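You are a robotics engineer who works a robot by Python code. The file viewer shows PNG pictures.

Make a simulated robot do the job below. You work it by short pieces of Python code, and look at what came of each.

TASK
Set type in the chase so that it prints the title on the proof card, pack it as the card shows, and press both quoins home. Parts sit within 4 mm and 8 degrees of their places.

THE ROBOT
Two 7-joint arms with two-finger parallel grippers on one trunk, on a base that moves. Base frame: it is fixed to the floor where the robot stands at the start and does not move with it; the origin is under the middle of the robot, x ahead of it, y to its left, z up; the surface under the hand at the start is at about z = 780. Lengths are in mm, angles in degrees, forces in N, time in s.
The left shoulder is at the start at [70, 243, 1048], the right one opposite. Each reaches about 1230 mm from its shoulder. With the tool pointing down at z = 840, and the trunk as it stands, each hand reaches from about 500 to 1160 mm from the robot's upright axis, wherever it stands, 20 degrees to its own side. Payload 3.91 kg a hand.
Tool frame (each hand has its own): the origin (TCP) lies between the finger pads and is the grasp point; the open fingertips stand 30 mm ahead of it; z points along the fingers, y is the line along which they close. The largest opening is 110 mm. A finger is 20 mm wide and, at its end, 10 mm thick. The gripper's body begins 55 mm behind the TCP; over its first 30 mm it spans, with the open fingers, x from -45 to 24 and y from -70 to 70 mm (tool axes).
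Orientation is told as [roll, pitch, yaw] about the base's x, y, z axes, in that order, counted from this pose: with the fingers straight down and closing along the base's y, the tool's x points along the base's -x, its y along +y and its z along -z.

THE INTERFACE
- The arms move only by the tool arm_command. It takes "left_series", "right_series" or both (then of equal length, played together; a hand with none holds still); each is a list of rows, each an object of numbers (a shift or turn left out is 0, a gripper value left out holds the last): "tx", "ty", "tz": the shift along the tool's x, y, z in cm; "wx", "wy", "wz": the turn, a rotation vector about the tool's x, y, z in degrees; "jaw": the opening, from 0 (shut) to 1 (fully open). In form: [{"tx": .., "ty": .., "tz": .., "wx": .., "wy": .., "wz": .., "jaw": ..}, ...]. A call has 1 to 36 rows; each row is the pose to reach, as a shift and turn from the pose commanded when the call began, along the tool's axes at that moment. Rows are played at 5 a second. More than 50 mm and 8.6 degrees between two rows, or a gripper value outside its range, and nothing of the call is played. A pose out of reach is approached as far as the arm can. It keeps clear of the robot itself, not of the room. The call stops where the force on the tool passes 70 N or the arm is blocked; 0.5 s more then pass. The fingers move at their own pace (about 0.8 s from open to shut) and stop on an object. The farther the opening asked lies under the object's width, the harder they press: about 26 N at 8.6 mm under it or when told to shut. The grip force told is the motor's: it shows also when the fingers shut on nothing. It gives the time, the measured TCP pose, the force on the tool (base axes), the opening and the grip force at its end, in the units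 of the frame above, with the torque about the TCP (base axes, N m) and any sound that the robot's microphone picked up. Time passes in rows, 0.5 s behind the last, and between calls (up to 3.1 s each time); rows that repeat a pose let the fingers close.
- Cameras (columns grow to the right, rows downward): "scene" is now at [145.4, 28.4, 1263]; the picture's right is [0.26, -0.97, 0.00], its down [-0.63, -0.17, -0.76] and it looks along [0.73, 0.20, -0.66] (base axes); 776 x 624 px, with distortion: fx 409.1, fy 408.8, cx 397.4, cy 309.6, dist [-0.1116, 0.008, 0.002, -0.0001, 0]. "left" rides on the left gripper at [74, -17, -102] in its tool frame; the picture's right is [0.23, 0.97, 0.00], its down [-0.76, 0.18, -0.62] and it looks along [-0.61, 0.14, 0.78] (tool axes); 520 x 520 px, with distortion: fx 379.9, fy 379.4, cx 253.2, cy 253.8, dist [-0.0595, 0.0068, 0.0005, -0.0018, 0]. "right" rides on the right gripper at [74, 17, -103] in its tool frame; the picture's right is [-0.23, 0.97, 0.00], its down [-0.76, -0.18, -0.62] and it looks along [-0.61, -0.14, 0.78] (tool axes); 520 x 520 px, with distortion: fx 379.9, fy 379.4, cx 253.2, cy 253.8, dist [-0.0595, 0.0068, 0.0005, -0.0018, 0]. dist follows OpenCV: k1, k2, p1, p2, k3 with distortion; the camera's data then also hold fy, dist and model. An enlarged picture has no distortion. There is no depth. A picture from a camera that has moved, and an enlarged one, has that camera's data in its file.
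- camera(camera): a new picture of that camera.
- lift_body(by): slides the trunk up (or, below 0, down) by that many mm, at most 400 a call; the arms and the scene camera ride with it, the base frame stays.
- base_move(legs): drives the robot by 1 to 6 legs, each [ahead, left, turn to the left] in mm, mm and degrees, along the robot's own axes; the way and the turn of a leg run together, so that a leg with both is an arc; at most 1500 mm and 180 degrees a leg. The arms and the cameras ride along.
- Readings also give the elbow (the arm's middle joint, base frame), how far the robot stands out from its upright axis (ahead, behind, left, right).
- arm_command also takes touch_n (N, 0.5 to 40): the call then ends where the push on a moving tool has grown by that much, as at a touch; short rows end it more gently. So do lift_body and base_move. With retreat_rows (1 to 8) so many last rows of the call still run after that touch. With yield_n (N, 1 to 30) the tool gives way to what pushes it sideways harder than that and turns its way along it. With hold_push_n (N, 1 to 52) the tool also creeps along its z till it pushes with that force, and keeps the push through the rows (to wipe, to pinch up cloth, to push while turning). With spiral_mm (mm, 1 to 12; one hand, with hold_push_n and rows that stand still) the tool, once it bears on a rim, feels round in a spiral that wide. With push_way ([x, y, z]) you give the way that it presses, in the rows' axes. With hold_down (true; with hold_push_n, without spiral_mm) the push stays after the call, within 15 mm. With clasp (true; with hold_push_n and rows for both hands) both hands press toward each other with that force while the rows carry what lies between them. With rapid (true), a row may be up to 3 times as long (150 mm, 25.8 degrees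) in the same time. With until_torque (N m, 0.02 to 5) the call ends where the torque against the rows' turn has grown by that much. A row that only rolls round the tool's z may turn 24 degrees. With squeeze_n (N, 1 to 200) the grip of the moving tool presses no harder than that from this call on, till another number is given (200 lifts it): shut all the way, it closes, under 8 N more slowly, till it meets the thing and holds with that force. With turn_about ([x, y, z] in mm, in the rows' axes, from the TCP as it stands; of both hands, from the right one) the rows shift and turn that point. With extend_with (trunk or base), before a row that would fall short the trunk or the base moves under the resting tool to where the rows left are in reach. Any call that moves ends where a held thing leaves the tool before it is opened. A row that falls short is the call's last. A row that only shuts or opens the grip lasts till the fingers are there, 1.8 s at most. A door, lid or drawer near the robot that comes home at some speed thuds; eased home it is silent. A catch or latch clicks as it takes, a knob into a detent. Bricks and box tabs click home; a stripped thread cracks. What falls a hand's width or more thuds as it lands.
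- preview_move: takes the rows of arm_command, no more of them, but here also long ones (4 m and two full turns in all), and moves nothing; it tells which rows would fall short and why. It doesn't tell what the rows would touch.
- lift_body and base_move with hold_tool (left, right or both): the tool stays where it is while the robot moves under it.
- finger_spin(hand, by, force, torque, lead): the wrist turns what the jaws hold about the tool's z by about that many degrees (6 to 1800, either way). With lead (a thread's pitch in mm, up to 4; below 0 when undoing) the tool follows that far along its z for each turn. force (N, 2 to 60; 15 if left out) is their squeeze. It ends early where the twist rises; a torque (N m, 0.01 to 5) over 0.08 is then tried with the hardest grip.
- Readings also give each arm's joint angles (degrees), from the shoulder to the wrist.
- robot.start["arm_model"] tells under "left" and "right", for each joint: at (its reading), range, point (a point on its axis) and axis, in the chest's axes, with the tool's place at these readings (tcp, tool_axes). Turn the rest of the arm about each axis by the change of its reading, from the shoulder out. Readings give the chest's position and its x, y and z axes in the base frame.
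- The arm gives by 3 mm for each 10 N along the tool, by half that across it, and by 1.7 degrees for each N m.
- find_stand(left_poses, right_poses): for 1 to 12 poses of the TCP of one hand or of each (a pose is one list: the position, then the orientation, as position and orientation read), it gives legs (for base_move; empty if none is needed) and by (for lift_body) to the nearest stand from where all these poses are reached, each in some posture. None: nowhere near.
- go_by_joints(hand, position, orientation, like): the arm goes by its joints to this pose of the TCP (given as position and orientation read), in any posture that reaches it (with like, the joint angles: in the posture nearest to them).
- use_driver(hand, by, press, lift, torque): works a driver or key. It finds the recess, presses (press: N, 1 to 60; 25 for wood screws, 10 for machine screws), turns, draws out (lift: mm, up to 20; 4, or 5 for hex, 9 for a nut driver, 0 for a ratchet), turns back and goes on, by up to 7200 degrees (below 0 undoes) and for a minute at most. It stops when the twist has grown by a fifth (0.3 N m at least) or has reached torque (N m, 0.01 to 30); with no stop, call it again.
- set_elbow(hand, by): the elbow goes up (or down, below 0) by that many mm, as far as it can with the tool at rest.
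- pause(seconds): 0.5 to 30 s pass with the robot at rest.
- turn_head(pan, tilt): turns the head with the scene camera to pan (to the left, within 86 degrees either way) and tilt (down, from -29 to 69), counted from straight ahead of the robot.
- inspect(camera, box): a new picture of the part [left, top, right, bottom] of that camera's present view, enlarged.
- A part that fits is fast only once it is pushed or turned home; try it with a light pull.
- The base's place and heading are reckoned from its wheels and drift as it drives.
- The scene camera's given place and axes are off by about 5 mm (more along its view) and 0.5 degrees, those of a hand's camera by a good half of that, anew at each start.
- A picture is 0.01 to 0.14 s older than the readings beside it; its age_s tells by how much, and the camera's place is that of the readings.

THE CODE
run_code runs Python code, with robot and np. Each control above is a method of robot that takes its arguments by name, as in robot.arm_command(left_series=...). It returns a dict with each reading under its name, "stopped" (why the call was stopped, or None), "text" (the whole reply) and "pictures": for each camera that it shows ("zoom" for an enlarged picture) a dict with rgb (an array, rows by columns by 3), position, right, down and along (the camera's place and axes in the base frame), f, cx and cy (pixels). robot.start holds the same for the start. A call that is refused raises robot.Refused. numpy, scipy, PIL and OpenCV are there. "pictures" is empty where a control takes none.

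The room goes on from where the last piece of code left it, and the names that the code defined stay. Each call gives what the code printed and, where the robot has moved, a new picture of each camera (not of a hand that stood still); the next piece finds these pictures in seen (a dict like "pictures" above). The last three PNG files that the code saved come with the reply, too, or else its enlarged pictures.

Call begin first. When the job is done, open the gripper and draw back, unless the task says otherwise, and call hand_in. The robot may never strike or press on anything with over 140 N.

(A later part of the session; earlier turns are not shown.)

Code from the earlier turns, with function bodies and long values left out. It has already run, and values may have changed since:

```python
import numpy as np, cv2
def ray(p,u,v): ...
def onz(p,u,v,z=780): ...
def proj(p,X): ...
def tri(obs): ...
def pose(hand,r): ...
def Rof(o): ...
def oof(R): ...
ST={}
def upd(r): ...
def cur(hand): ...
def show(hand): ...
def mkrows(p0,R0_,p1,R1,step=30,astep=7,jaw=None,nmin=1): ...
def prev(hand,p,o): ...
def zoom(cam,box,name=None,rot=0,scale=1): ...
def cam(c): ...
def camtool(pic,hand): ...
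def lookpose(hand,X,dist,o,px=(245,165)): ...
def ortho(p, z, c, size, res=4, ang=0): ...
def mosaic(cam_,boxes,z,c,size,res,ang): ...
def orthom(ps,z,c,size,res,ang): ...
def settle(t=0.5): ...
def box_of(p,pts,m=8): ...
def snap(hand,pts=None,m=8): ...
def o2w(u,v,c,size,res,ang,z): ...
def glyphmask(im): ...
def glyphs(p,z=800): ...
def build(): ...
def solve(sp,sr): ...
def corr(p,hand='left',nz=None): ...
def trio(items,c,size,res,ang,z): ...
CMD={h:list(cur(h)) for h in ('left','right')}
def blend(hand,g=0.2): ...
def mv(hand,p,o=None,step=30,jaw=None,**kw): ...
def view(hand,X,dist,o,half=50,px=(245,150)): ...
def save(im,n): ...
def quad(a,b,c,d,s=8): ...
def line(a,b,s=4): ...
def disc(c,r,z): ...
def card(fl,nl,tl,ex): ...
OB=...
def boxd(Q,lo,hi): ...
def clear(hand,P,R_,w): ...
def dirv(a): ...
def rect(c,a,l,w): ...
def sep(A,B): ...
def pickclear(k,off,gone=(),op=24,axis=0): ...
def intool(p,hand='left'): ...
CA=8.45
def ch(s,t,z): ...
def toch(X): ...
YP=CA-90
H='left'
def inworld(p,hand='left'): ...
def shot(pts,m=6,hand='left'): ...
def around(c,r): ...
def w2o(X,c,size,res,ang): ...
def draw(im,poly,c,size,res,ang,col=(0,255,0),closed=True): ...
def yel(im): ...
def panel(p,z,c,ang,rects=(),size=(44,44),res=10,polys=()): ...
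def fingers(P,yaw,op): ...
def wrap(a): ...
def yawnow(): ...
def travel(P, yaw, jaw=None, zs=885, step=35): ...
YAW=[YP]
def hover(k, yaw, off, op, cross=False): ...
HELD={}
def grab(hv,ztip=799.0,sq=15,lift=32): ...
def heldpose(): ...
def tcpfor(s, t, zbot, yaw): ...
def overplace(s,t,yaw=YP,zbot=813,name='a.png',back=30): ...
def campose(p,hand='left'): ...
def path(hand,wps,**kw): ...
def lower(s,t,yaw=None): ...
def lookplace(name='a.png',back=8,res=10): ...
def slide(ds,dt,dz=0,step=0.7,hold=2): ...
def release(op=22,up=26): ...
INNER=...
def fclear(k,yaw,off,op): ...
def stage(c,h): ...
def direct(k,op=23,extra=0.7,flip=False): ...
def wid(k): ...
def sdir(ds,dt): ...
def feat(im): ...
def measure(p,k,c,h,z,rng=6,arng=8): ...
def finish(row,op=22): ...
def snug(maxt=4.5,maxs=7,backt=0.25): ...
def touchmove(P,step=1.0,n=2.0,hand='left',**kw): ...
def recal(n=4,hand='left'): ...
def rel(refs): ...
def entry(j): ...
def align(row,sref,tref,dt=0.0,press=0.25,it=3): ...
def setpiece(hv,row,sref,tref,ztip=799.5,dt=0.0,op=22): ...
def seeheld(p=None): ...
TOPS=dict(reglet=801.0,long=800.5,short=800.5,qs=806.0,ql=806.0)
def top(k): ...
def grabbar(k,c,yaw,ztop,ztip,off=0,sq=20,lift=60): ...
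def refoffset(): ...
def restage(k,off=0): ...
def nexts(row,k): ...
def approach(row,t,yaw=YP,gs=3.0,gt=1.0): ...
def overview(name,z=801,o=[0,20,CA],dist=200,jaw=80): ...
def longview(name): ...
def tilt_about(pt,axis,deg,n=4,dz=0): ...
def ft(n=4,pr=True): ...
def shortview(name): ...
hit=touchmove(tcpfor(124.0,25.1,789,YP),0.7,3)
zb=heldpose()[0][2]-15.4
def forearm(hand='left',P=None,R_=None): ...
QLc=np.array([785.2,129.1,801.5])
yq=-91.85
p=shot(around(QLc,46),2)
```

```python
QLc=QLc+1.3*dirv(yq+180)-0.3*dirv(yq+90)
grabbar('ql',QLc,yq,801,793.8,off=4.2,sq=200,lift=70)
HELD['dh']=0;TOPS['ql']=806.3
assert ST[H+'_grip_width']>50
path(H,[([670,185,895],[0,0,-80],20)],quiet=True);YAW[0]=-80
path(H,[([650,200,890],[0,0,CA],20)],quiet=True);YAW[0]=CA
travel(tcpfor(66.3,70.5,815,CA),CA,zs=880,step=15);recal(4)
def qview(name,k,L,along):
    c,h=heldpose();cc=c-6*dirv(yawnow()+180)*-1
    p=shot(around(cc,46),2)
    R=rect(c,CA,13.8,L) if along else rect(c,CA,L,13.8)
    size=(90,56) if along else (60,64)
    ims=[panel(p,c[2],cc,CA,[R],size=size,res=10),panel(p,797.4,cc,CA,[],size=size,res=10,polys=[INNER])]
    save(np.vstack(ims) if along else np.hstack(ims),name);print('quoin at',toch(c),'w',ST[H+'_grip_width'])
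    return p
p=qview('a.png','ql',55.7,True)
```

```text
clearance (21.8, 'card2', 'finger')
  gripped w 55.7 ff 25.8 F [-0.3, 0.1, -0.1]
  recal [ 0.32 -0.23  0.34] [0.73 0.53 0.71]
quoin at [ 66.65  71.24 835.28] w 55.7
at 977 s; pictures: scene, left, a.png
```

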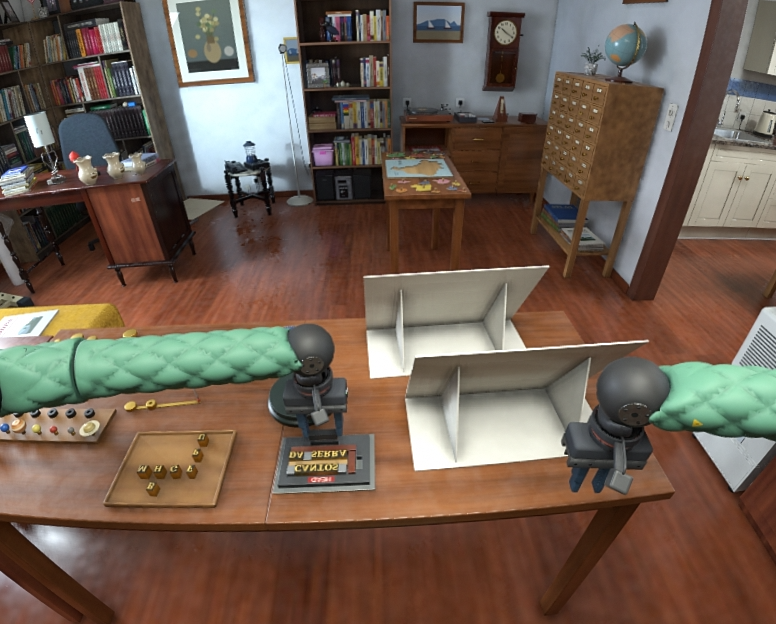

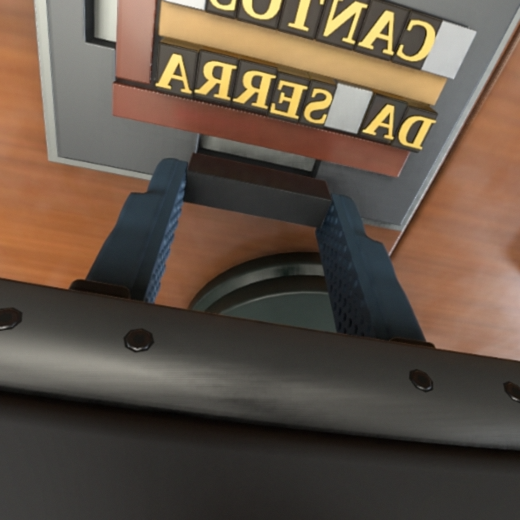

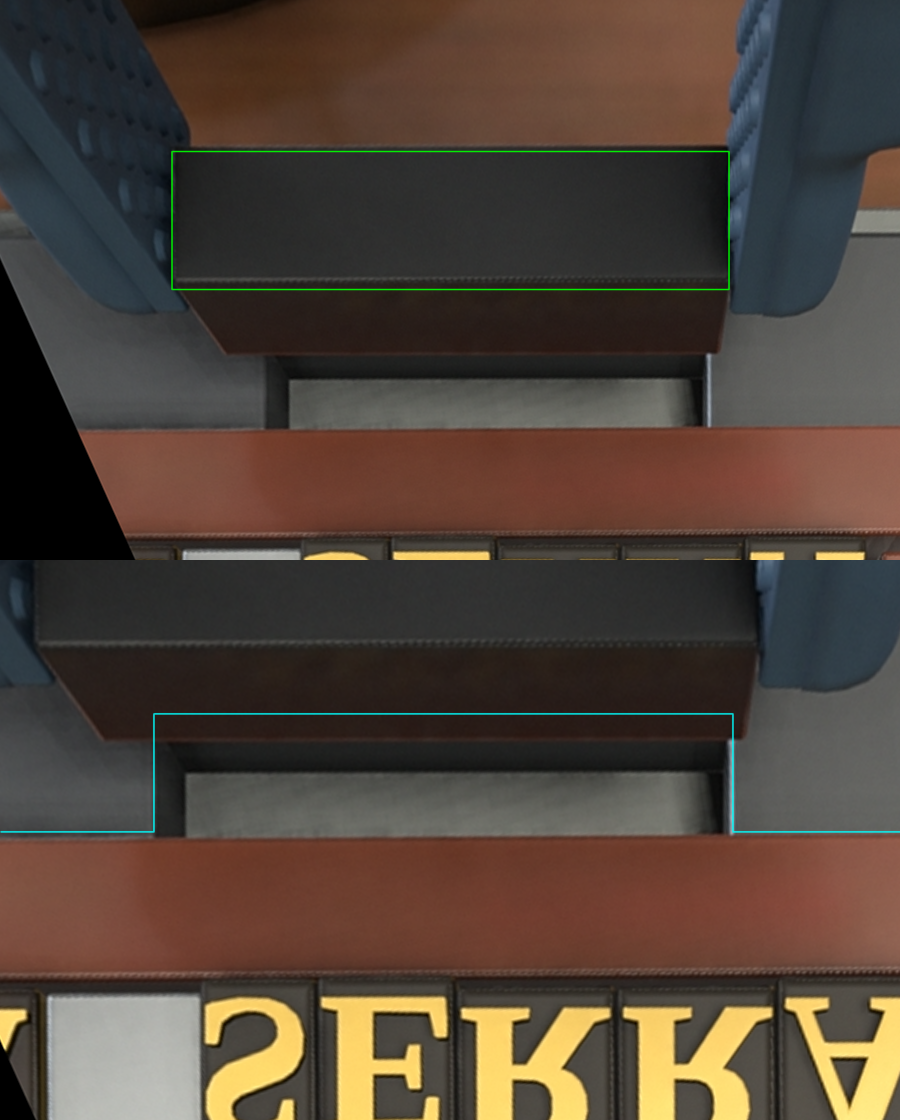

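```python
HELD['ox']-=0.5
path(H,[(tcpfor(65.8,69.8,815,CA),None,2)],quiet=True,g=0)
assert not touchmove(tcpfor(65.8,69.8,803,CA),2,3)
p=qview('a.png','ql',55.7,True)
```

```text
quoin at [ 65.79  69.85 823.29] w 55.7
at 980 s; pictures: scene, left, a.png
```

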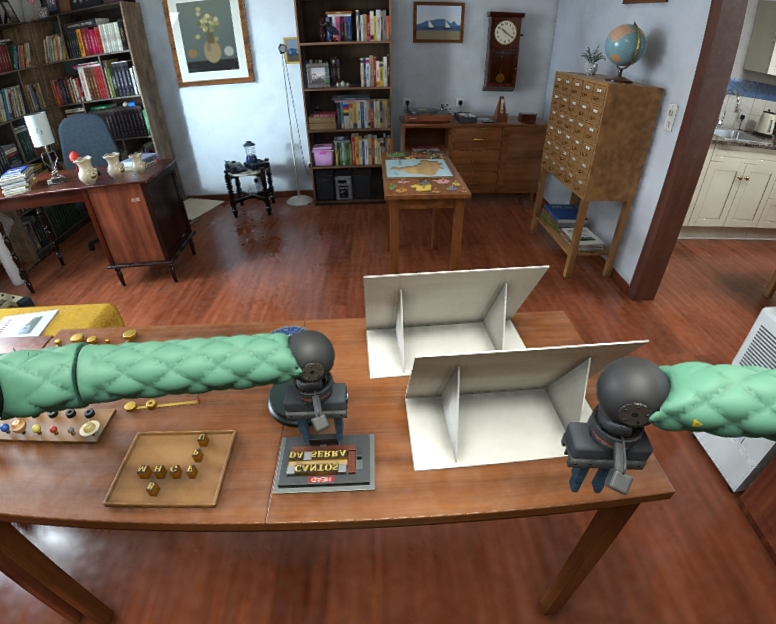

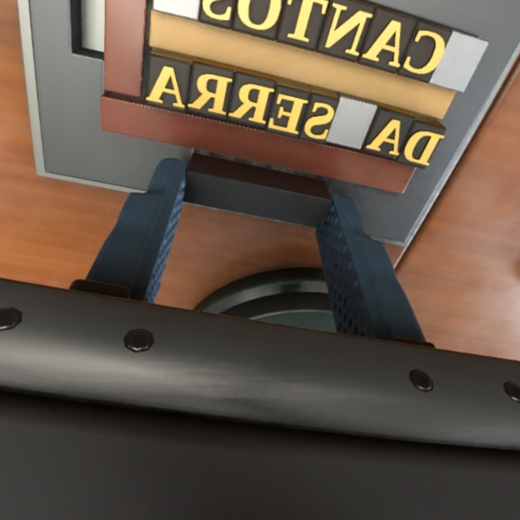

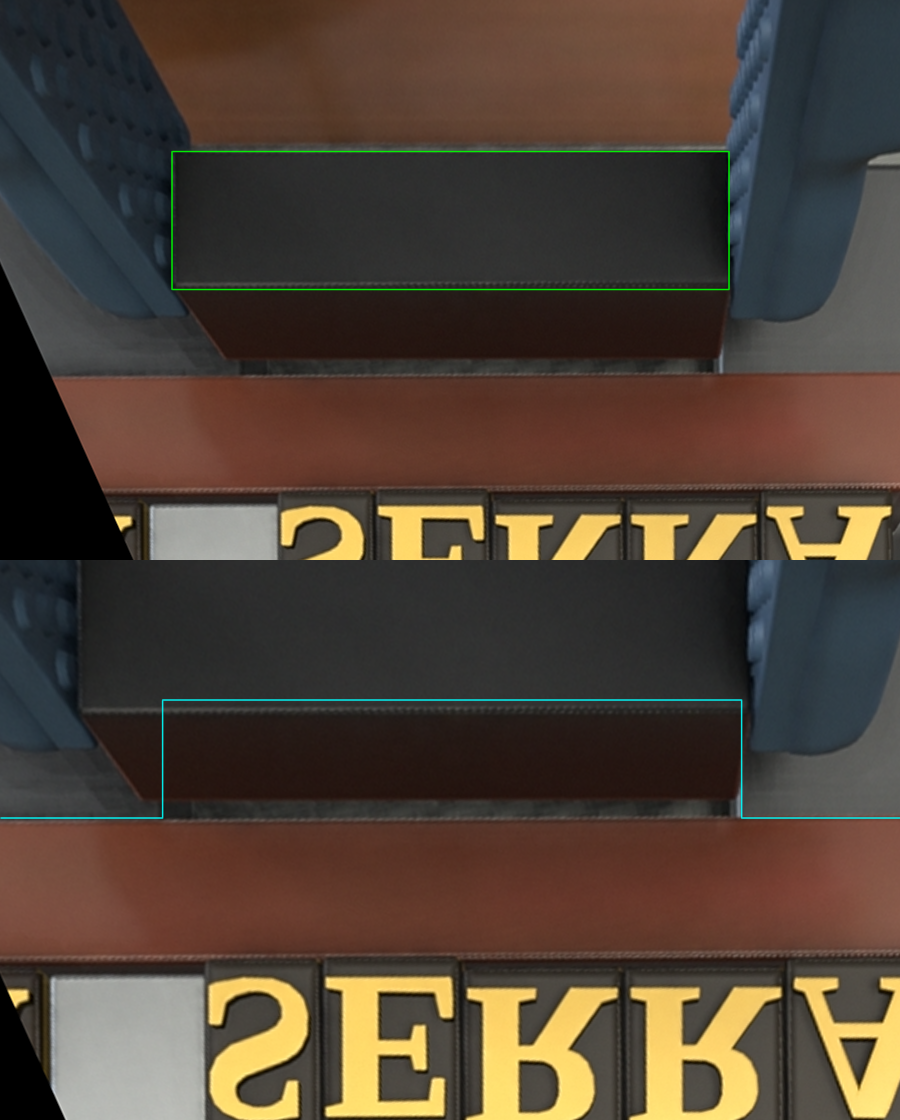

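```python
hit=touchmove(tcpfor(65.7,69.8,784.5,CA),0.8,6);zb=heldpose()[0][2]-20.3;print(hit,zb);ft(3)
p=qview('a.png','ql',55.7,True)
za=zoom('scene',[275,405,375,485],'b.png')
```

```text
touch after 17.4 (read 15.8)
True 785.5716133843271
  F(s,t,z) [ 1.86 -2.87  1.  ] M(s,t,z) [-0.083, 0.006, -0.003]
quoin at [ 65.69  69.85 805.87] w 55.7
at 987 s; pictures: scene, left, a.png, b.png
```

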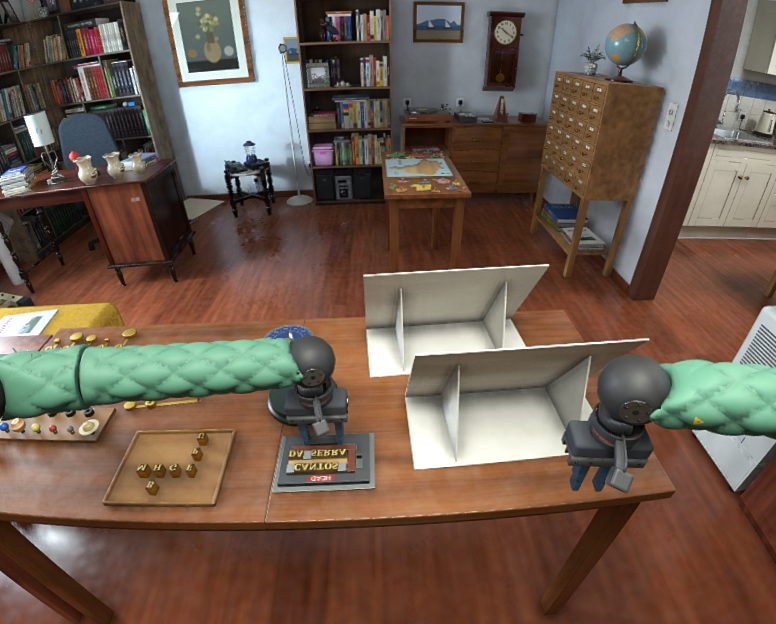

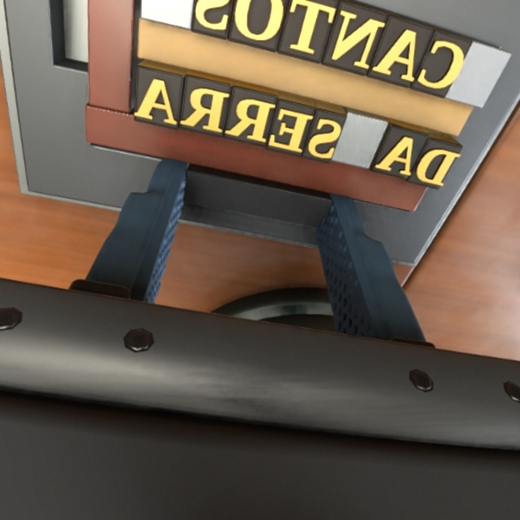

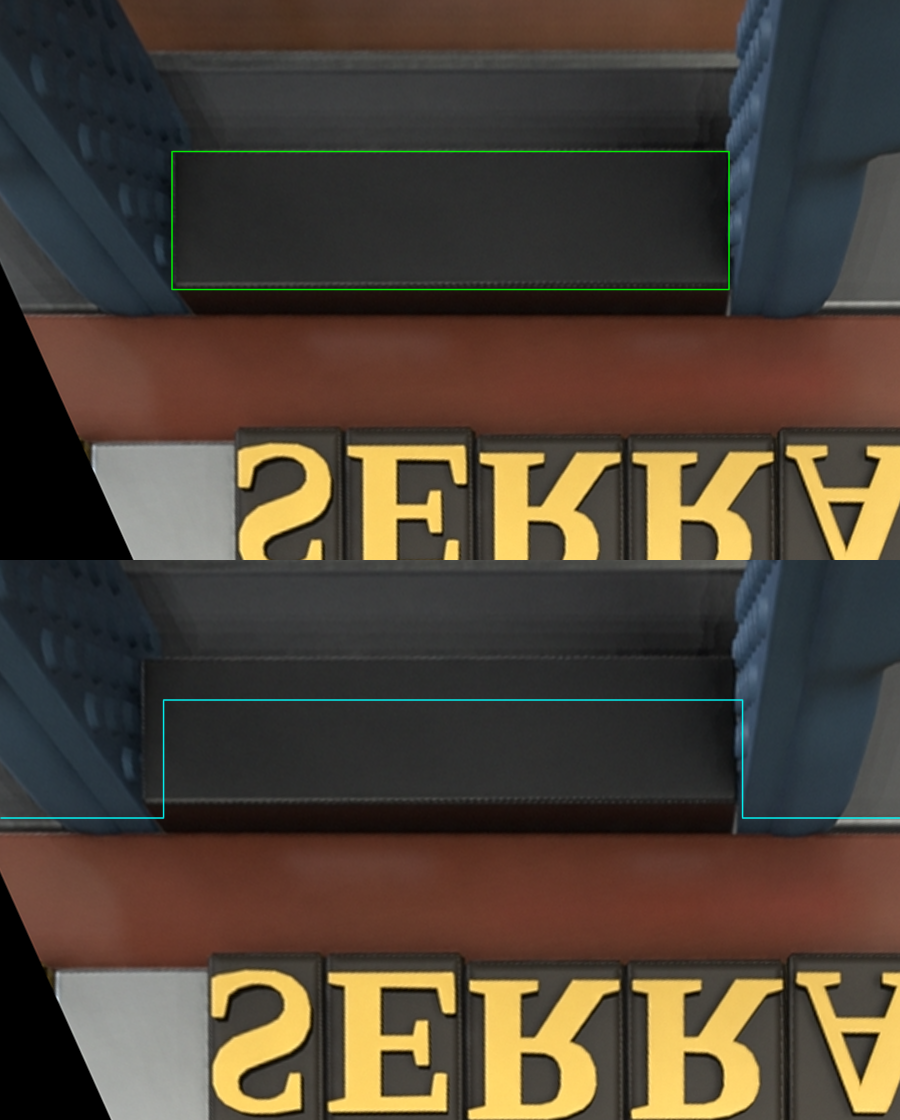

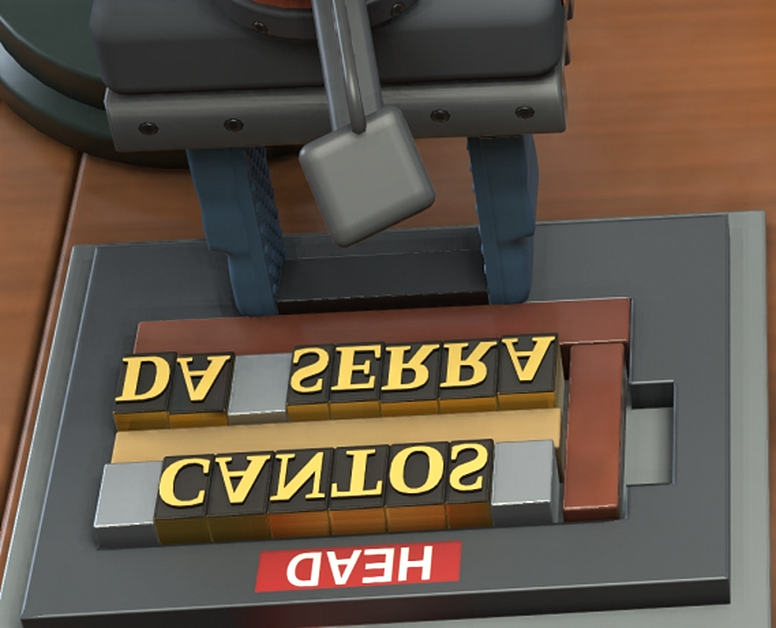

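```python
LOG=[]
_upd=upd
def upd(r):
    LOG.append(r['text'])
    for l in r['text'].split('\n'):
        if any(s in l.lower() for s in('sound','heard','click','thud','microphone')): SOUNDS.append((r.get('t'),l))
    return _upd(r)
SOUNDS=[]
slide(0.3,-0.3,0.2,hold=0)
release(63,up=45);HELD.clear()
QSc=np.array([821.5,513.3,801.5]);qa=np.degrees(np.arctan2(527-499.5,820.6-822.3));print(qa)
for yaw in (qa-90,qa+90-360):
    print(yaw,[clear(H,np.array([*(QSc+o*dirv(yaw))[:2],824.]),Rof([0,0,yaw]),38) for o in(4,-4)])
for yaw in (qa,qa-180):
    print(yaw,clear(H,np.array([*QSc[:2],824.]),Rof([0,0,yaw]),24))
za=zoom('scene',[275,405,375,485],'b.png');print(SOUNDS)
```

```text
slide 0.3 -0.3 0.2 F(s,t,z) [ 2.09 -2.94 -1.5 ]
  open w 63.4 F [-0.2, -0.1, -0.7]
93.53741942998738
3.5374194299873807 [(29.8, 'rod1', 'cam'), (29.8, 'rod1', 'cam')]
-176.46258057001262 [(32.2, 'rod1', 'body'), (40.2, 'rod1', 'body')]
93.53741942998738 (9.2, 'rod1', 'body')
-86.46258057001262 (9.7, 'rod1', 'body')
[]
at 990 s; pictures: scene, left, b.png
```

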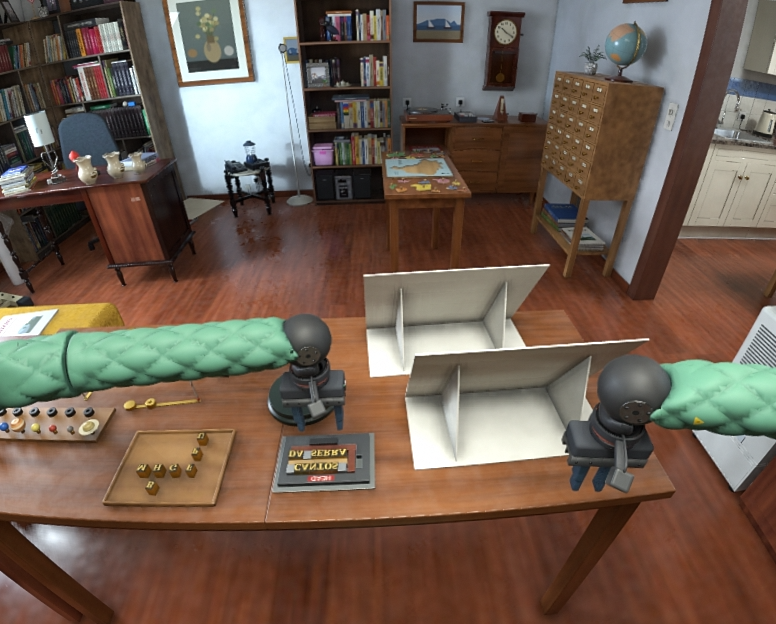

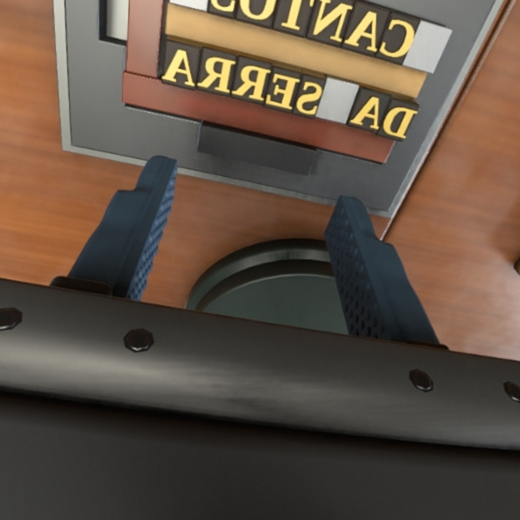

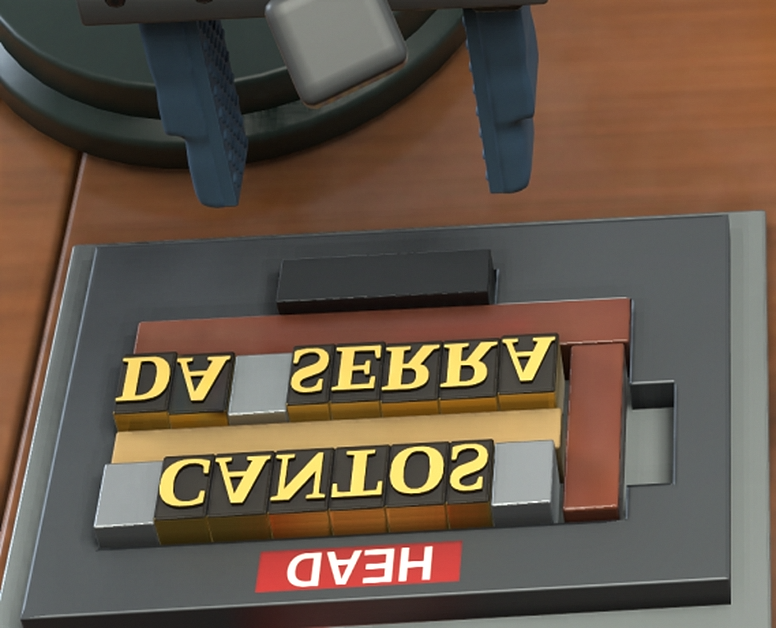

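```python
travel([640,330,960],CA,jaw=38,zs=960)
s=cam('scene');zz=zoom('scene',[165,345,245,415],'b.png')
for z in(860,875,890): print(z,proj(s,[735.5,539,z]),proj(s,[735.5,539,783]))
yq=qa-90
g=QSc+4.2*dirv(yq)
path(H,[([700,480,960],[0,0,yq],25),([g[0],g[1],960],None,20),([g[0],g[1],875],None,12)],hold=1);YAW[0]=yq;print(forearm())
recal(2)
p=shot(around(QSc,36),2);save(panel(p,801.3,QSc,yq,[rect(QSc,yq,13.8,27.8)]+fingers(g,yq,38),size=(70,56),res=10),'a.png')
```

```text
860 [[181.82 374.83]] [[192.15 398.76]]
875 [[179.71 369.88]] [[192.15 398.76]]
890 [[177.57 364.83]] [[192.15 398.76]]
left p [826.6, 512.7, 875.6] o [0.1, -0.1, 3.7] F [-0.2, 0.4, 0.4] w 38.4 ff 0.1 j [72.4, 59.9, -85.0, 85.3, 81.6, -78.7, 29.6] elb [357.1, 691.1, 1176.4] stop None
[('post', 195), ('card1', 446), ('card2', 315), ('rod1', 141), ('rod2', 243)]
  recal [-0.41  0.41  0.54] [0.84 0.55 0.22]
at 1000 s; pictures: scene, left, b.png, a.png
```

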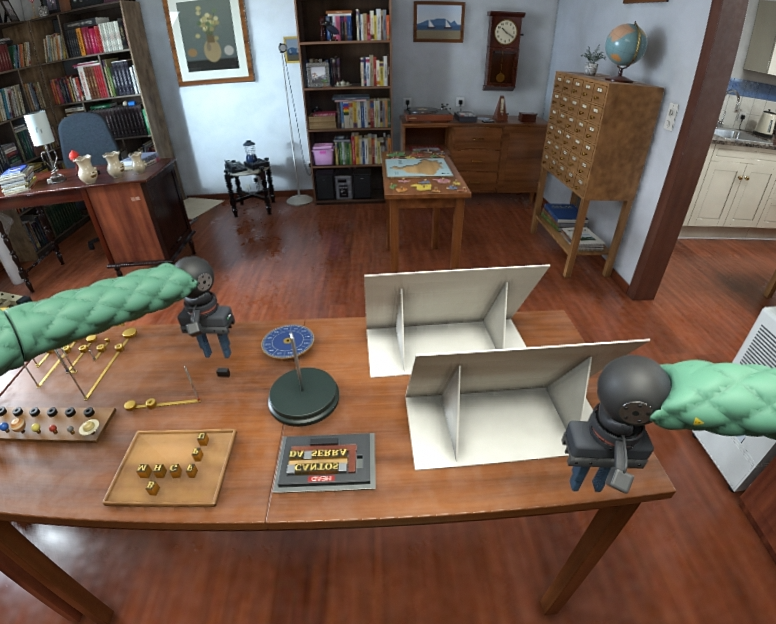

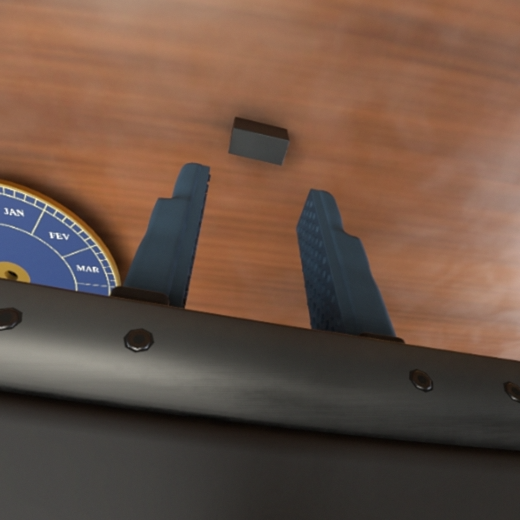

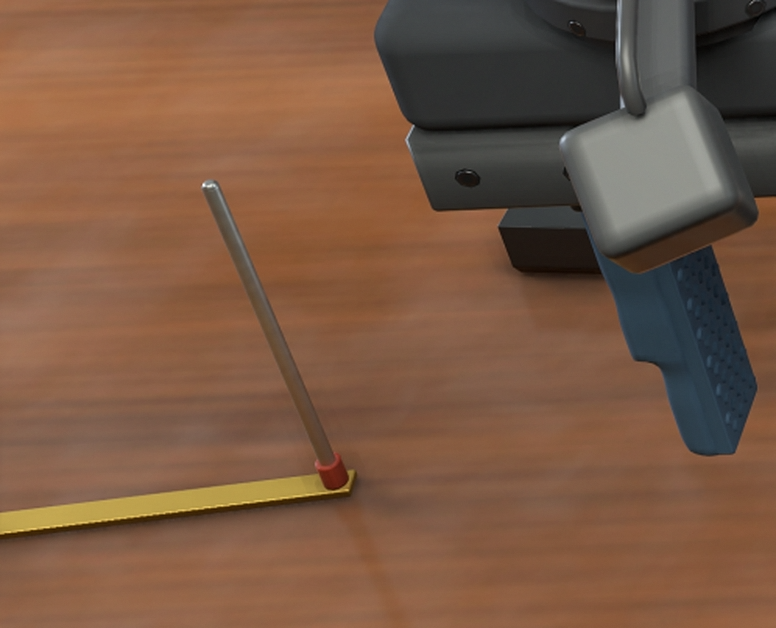

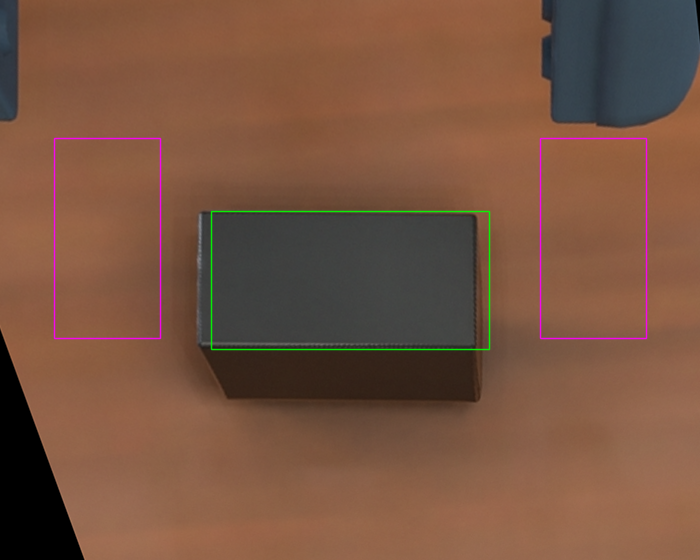

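```python
OB['rod1']=line([735.5,539,780],[735.5,539,892])
QSc=QSc+1.2*dirv(yq+90);yq-=0.3
grabbar('qs',QSc,yq,801,793.8,off=4.2,sq=200,lift=130)
HELD['dh']=0;TOPS['qs']=806.3
assert ST[H+'_grip_width']>24
path(H,[([690,450,955],[0,0,-20],20),([620,330,940],[0,0,-50],25),([600,220,900],[0,0,YP],25)],quiet=True);YAW[0]=YP
travel(tcpfor(136.3,24.4,815,YP),YP,zs=880,step=15);recal(4)
p=qview('a.png','qs',27.8,False);print(forearm())
```

```text
clearance (24.4, 'rod1', 'cam')
  gripped w 27.0 ff 26.0 F [-0.3, 0.7, -0.6]
  clearance (29.1, 'rod1', 'cam')
  recal [0.18 0.27 0.15] [0.7  0.49 0.73]
quoin at [136.04  24.26 835.77] w 27.0
[('post', 176), ('card1', 59), ('card2', 255), ('rod1', 273), ('rod2', 325)]
at 1017 s; pictures: scene, left, a.png
```

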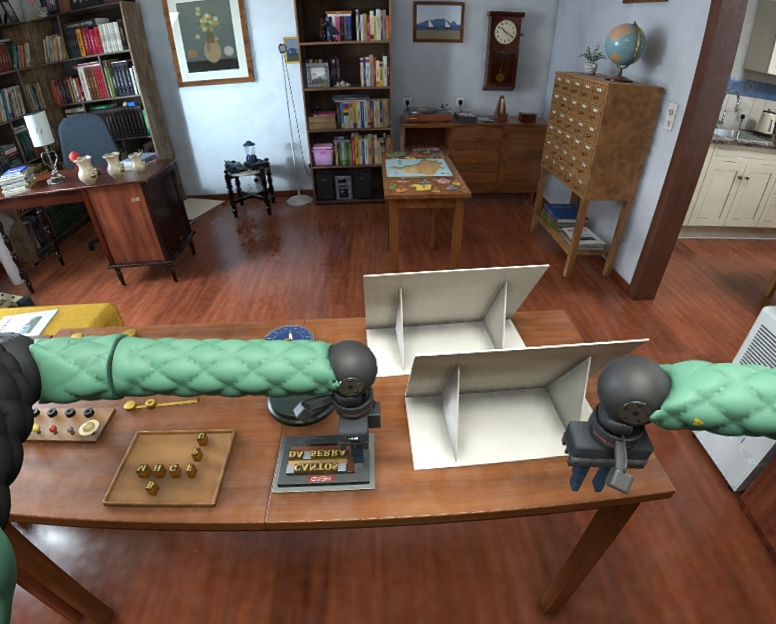

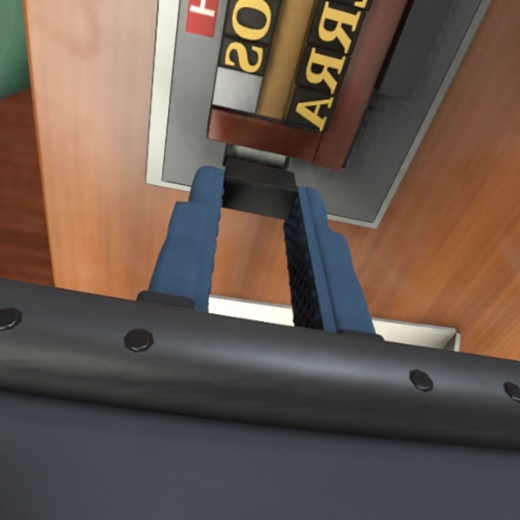

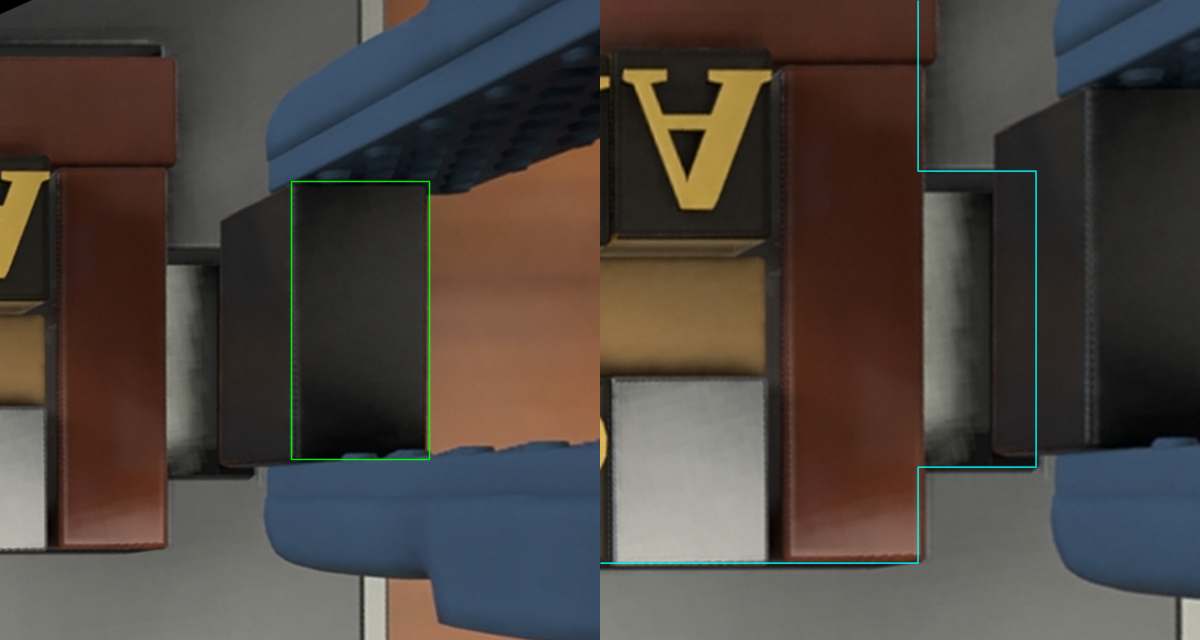

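```python
path(H,[(tcpfor(136.3,24.3,815,YP),None,2)],quiet=True,g=0)
assert not touchmove(tcpfor(136.3,24.3,803,YP),2,3)
hit=touchmove(tcpfor(136.3,24.3,784,YP),0.8,6);zb=heldpose()[0][2]-20.3;print(hit,zb);ft(3)
p=qview('a.png','qs',27.8,False)
za=zoom('scene',[275,405,375,485],'b.png');print(SOUNDS)
```

```text
touch after 17.9 (read 15.9)
True 785.1057066424735
  F(s,t,z) [0.28 0.53 0.7 ] M(s,t,z) [0.02, -0.047, 0.007]
quoin at [136.32  24.33 805.41] w 27.0
[(1024.3, 'heard: snap')]
at 1026 s; pictures: scene, left, a.png, b.png
```

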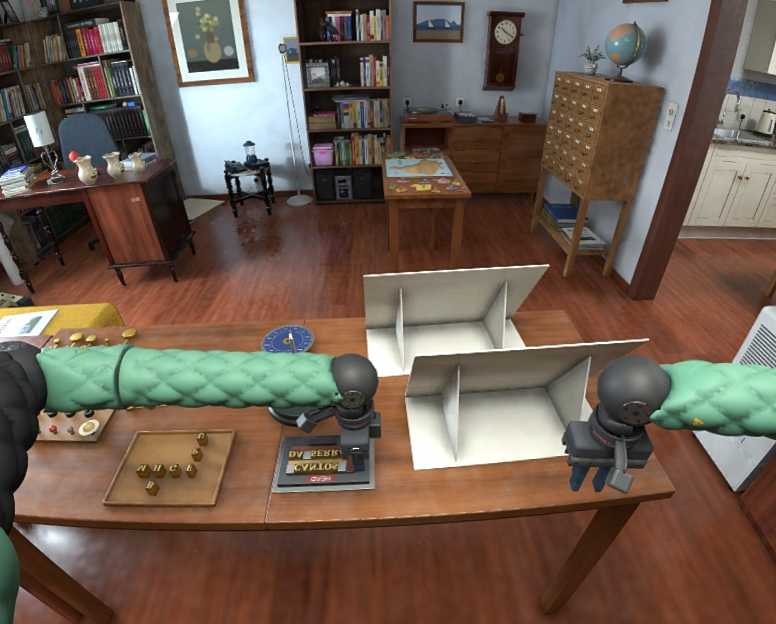

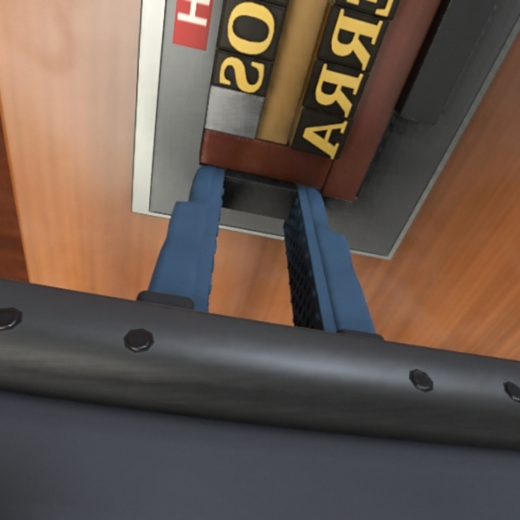

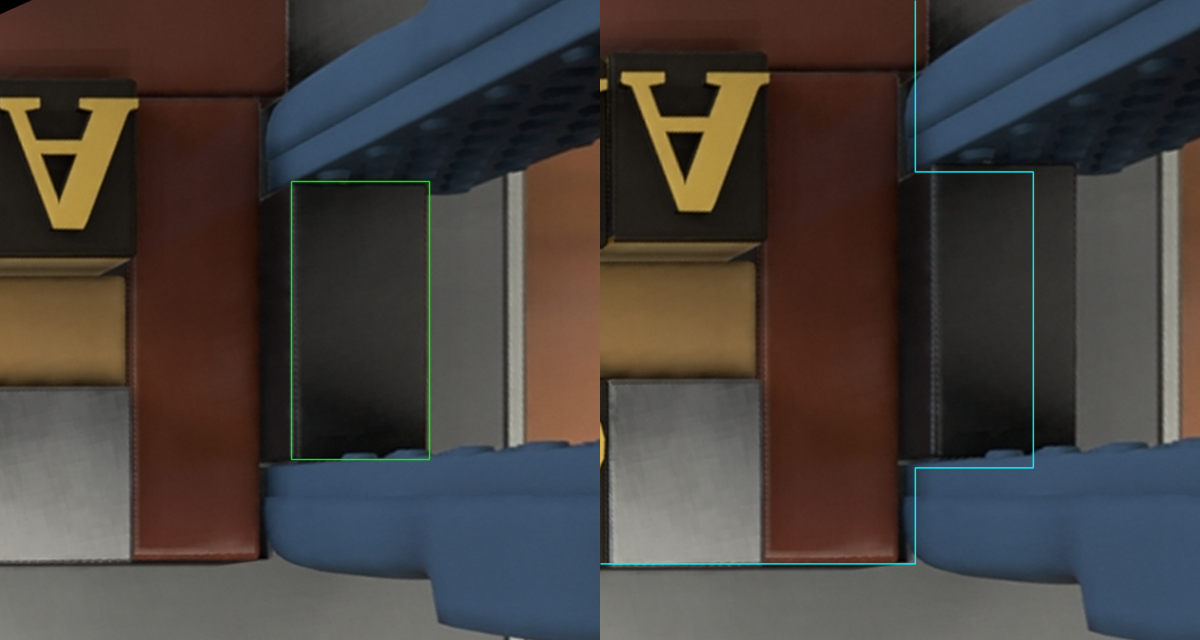

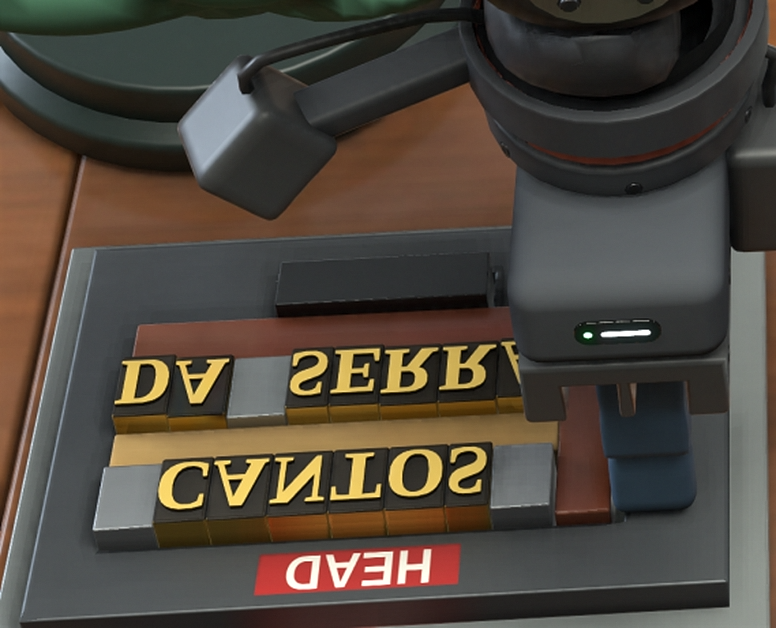

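```python
z0=CMD[H][0][2]
for i in range(6):
    path(H,[(CMD[H][0]+[0,0,0.4],None,1)],quiet=True,g=0,hold=1);F,M=ft(2)
    if F[2]<-2.5: break
print('raised',CMD[H][0][2]-z0)
for i in range(12):
    path(H,[(CMD[H][0]+[0,0,-0.5],None,1)],quiet=True,g=0,hold=1);F,M=ft(1)
    if F[2]>6: break
print('now',CMD[H][0][2]-z0,SOUNDS)
slide(0,0,1.0,hold=1)
release(35,up=40);HELD.clear()
```

```text
F(s,t,z) [ 1.21  0.63 -2.85] M(s,t,z) [0.005, -0.036, -0.01]
raised 0.39999999999997726
  F(s,t,z) [-1.47 -0.39  0.7 ] M(s,t,z) [0.006, 0.04, 0.02]
  F(s,t,z) [-3.21  0.88  0.5 ] M(s,t,z) [0.01, -0.001, 0.0]
  F(s,t,z) [-2.63 -0.72  3.  ] M(s,t,z) [-0.004, 0.041, -0.03]
  F(s,t,z) [-3.39  0.3   3.  ] M(s,t,z) [-0.014, 0.043, 0.01]
  F(s,t,z) [-2.74 -0.1   5.3 ] M(s,t,z) [-0.024, 0.044, -0.01]
  F(s,t,z) [-3.27 -0.22  6.6 ] M(s,t,z) [-0.042, 0.057, -0.01]
now -2.6000000000000227 [(1024.3, 'heard: snap')]
  slide 0 0 1.0 F(s,t,z) [-0.52  0.58  3.3 ]
  !! ['heard: pop']
  open w 34.4 F [-3.7, 0.9, 2.5]
at 1038 s; pictures: scene, left
```

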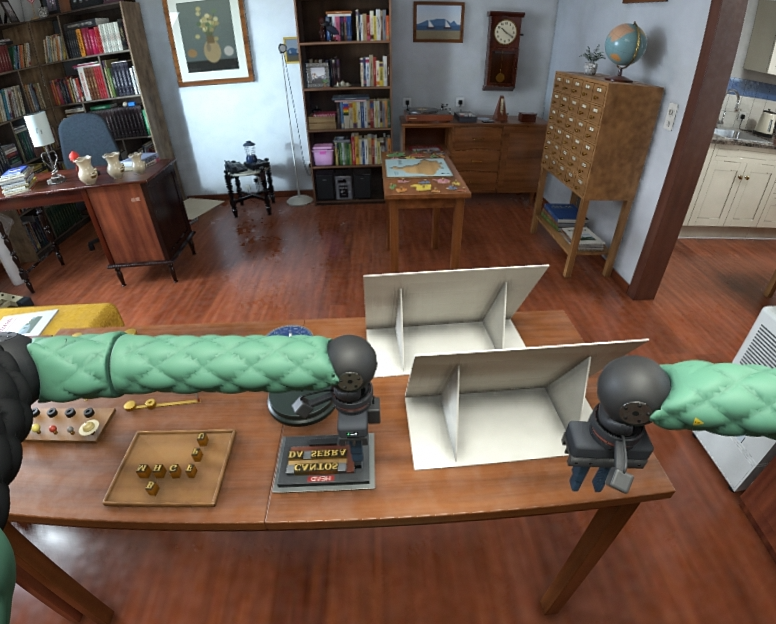

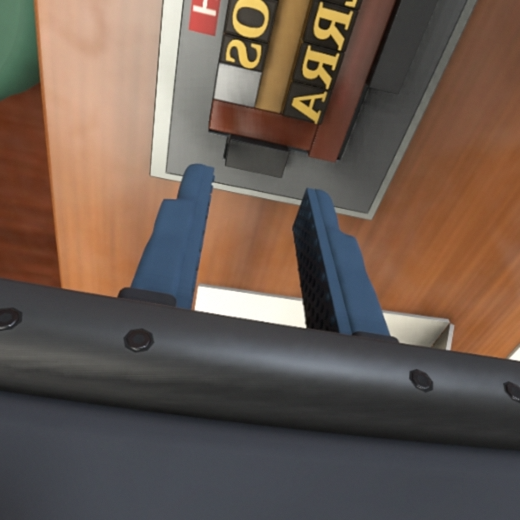

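```python
print(SOUNDS)
OV=overview('b.png',jaw=105)
za=zoom('scene',[275,420,385,500],'a.png')
```

```text
[(1024.3, 'heard: snap'), (1035.6, 'heard: pop')]
at 1042 s; pictures: scene, left, b.png, a.png
```

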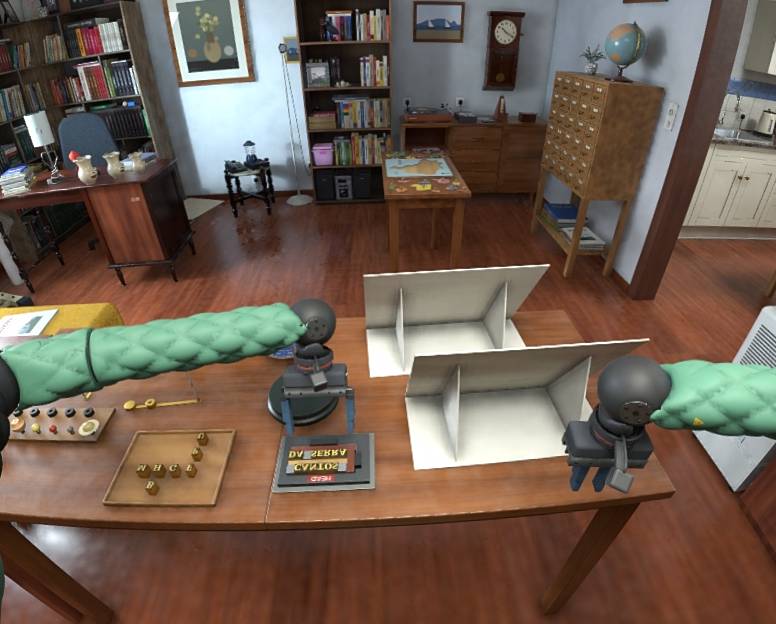

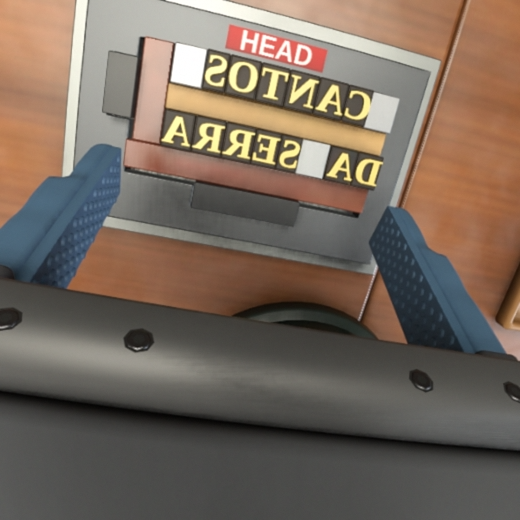

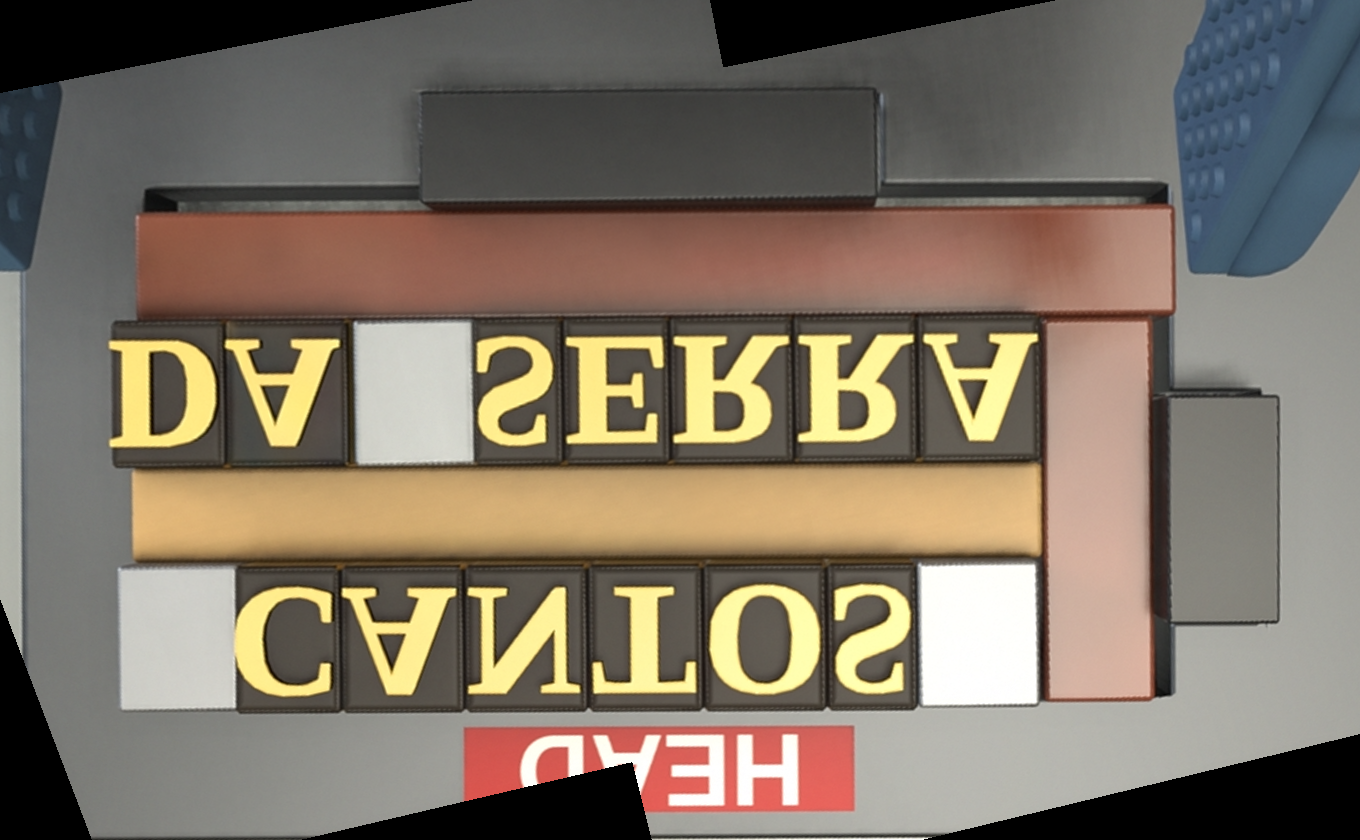

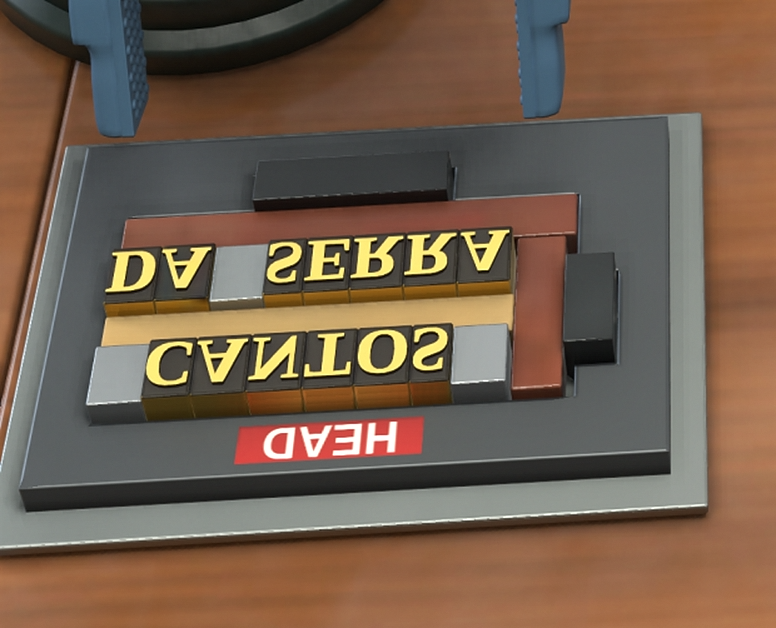

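```python
def press(s,t,yaw,fmax=18):
    travel(ch(s,t,850),yaw,jaw=0,zs=880,step=20);recal(2)
    path(H,[(ch(s,t,848),[0,0,yaw],3)],quiet=True,g=0,hold=1)
    n0=len(SOUNDS)
    assert not touchmove(ch(s,t,841.5),2,3)
    for i in range(30):
        path(H,[(CMD[H][0]+[0,0,-0.6],None,1)],quiet=True,g=0,hold=2)
        print('   z %.1f read %.1f Fz %.1f'%(CMD[H][0][2]-30,ST[H+'_position'][2]-30,ST[H+'_force'][2]),SOUNDS[n0:]);n0=len(SOUNDS)
        if ST[H+'_force'][2]>fmax: break
    settle(1)
    path(H,[(CMD[H][0]+[0,0,8],None,1.5),(CMD[H][0]+[0,0,30],None,8)],quiet=True);print(SOUNDS[n0:])
press(136.8,24.3,YP)
```

```text
recal [-0.66 -0.72  1.19] [0.51 0.5  0.47]
   z 810.9 read 811.2 Fz -0.1 []
   z 810.3 read 810.6 Fz 0.4 []
   z 809.7 read 808.4 Fz 1.1 []
   z 809.1 read 808.2 Fz 0.3 []
   z 808.5 read 808.0 Fz -0.3 []
   z 807.9 read 808.0 Fz 0.7 []
   z 807.3 read 806.9 Fz 0.1 []
   z 806.7 read 806.9 Fz 0.1 []
   z 806.1 read 806.8 Fz 3.6 []
   z 805.5 read 806.8 Fz 2.7 []
   z 804.9 read 806.8 Fz 6.1 []
   z 804.3 read 806.8 Fz 5.6 []
   z 803.7 read 806.8 Fz 8.2 []
   z 803.1 read 806.8 Fz 10.7 []
   z 802.5 read 806.8 Fz 10.4 []
   z 801.9 read 806.8 Fz 13.8 []
   z 801.3 read 806.8 Fz 13.7 []
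  (tracker reset [1.7 1.6 6.1] [0.1 0.3 0.1] )
   z 806.8 read 806.8 Fz 15.8 []
   z 806.2 read 806.8 Fz 18.4 []
  (tracker reset [-1.1 -0.2 -5.9] [-0.   0.1 -0. ] )
[]
at 1065 s; pictures: scene, left
```

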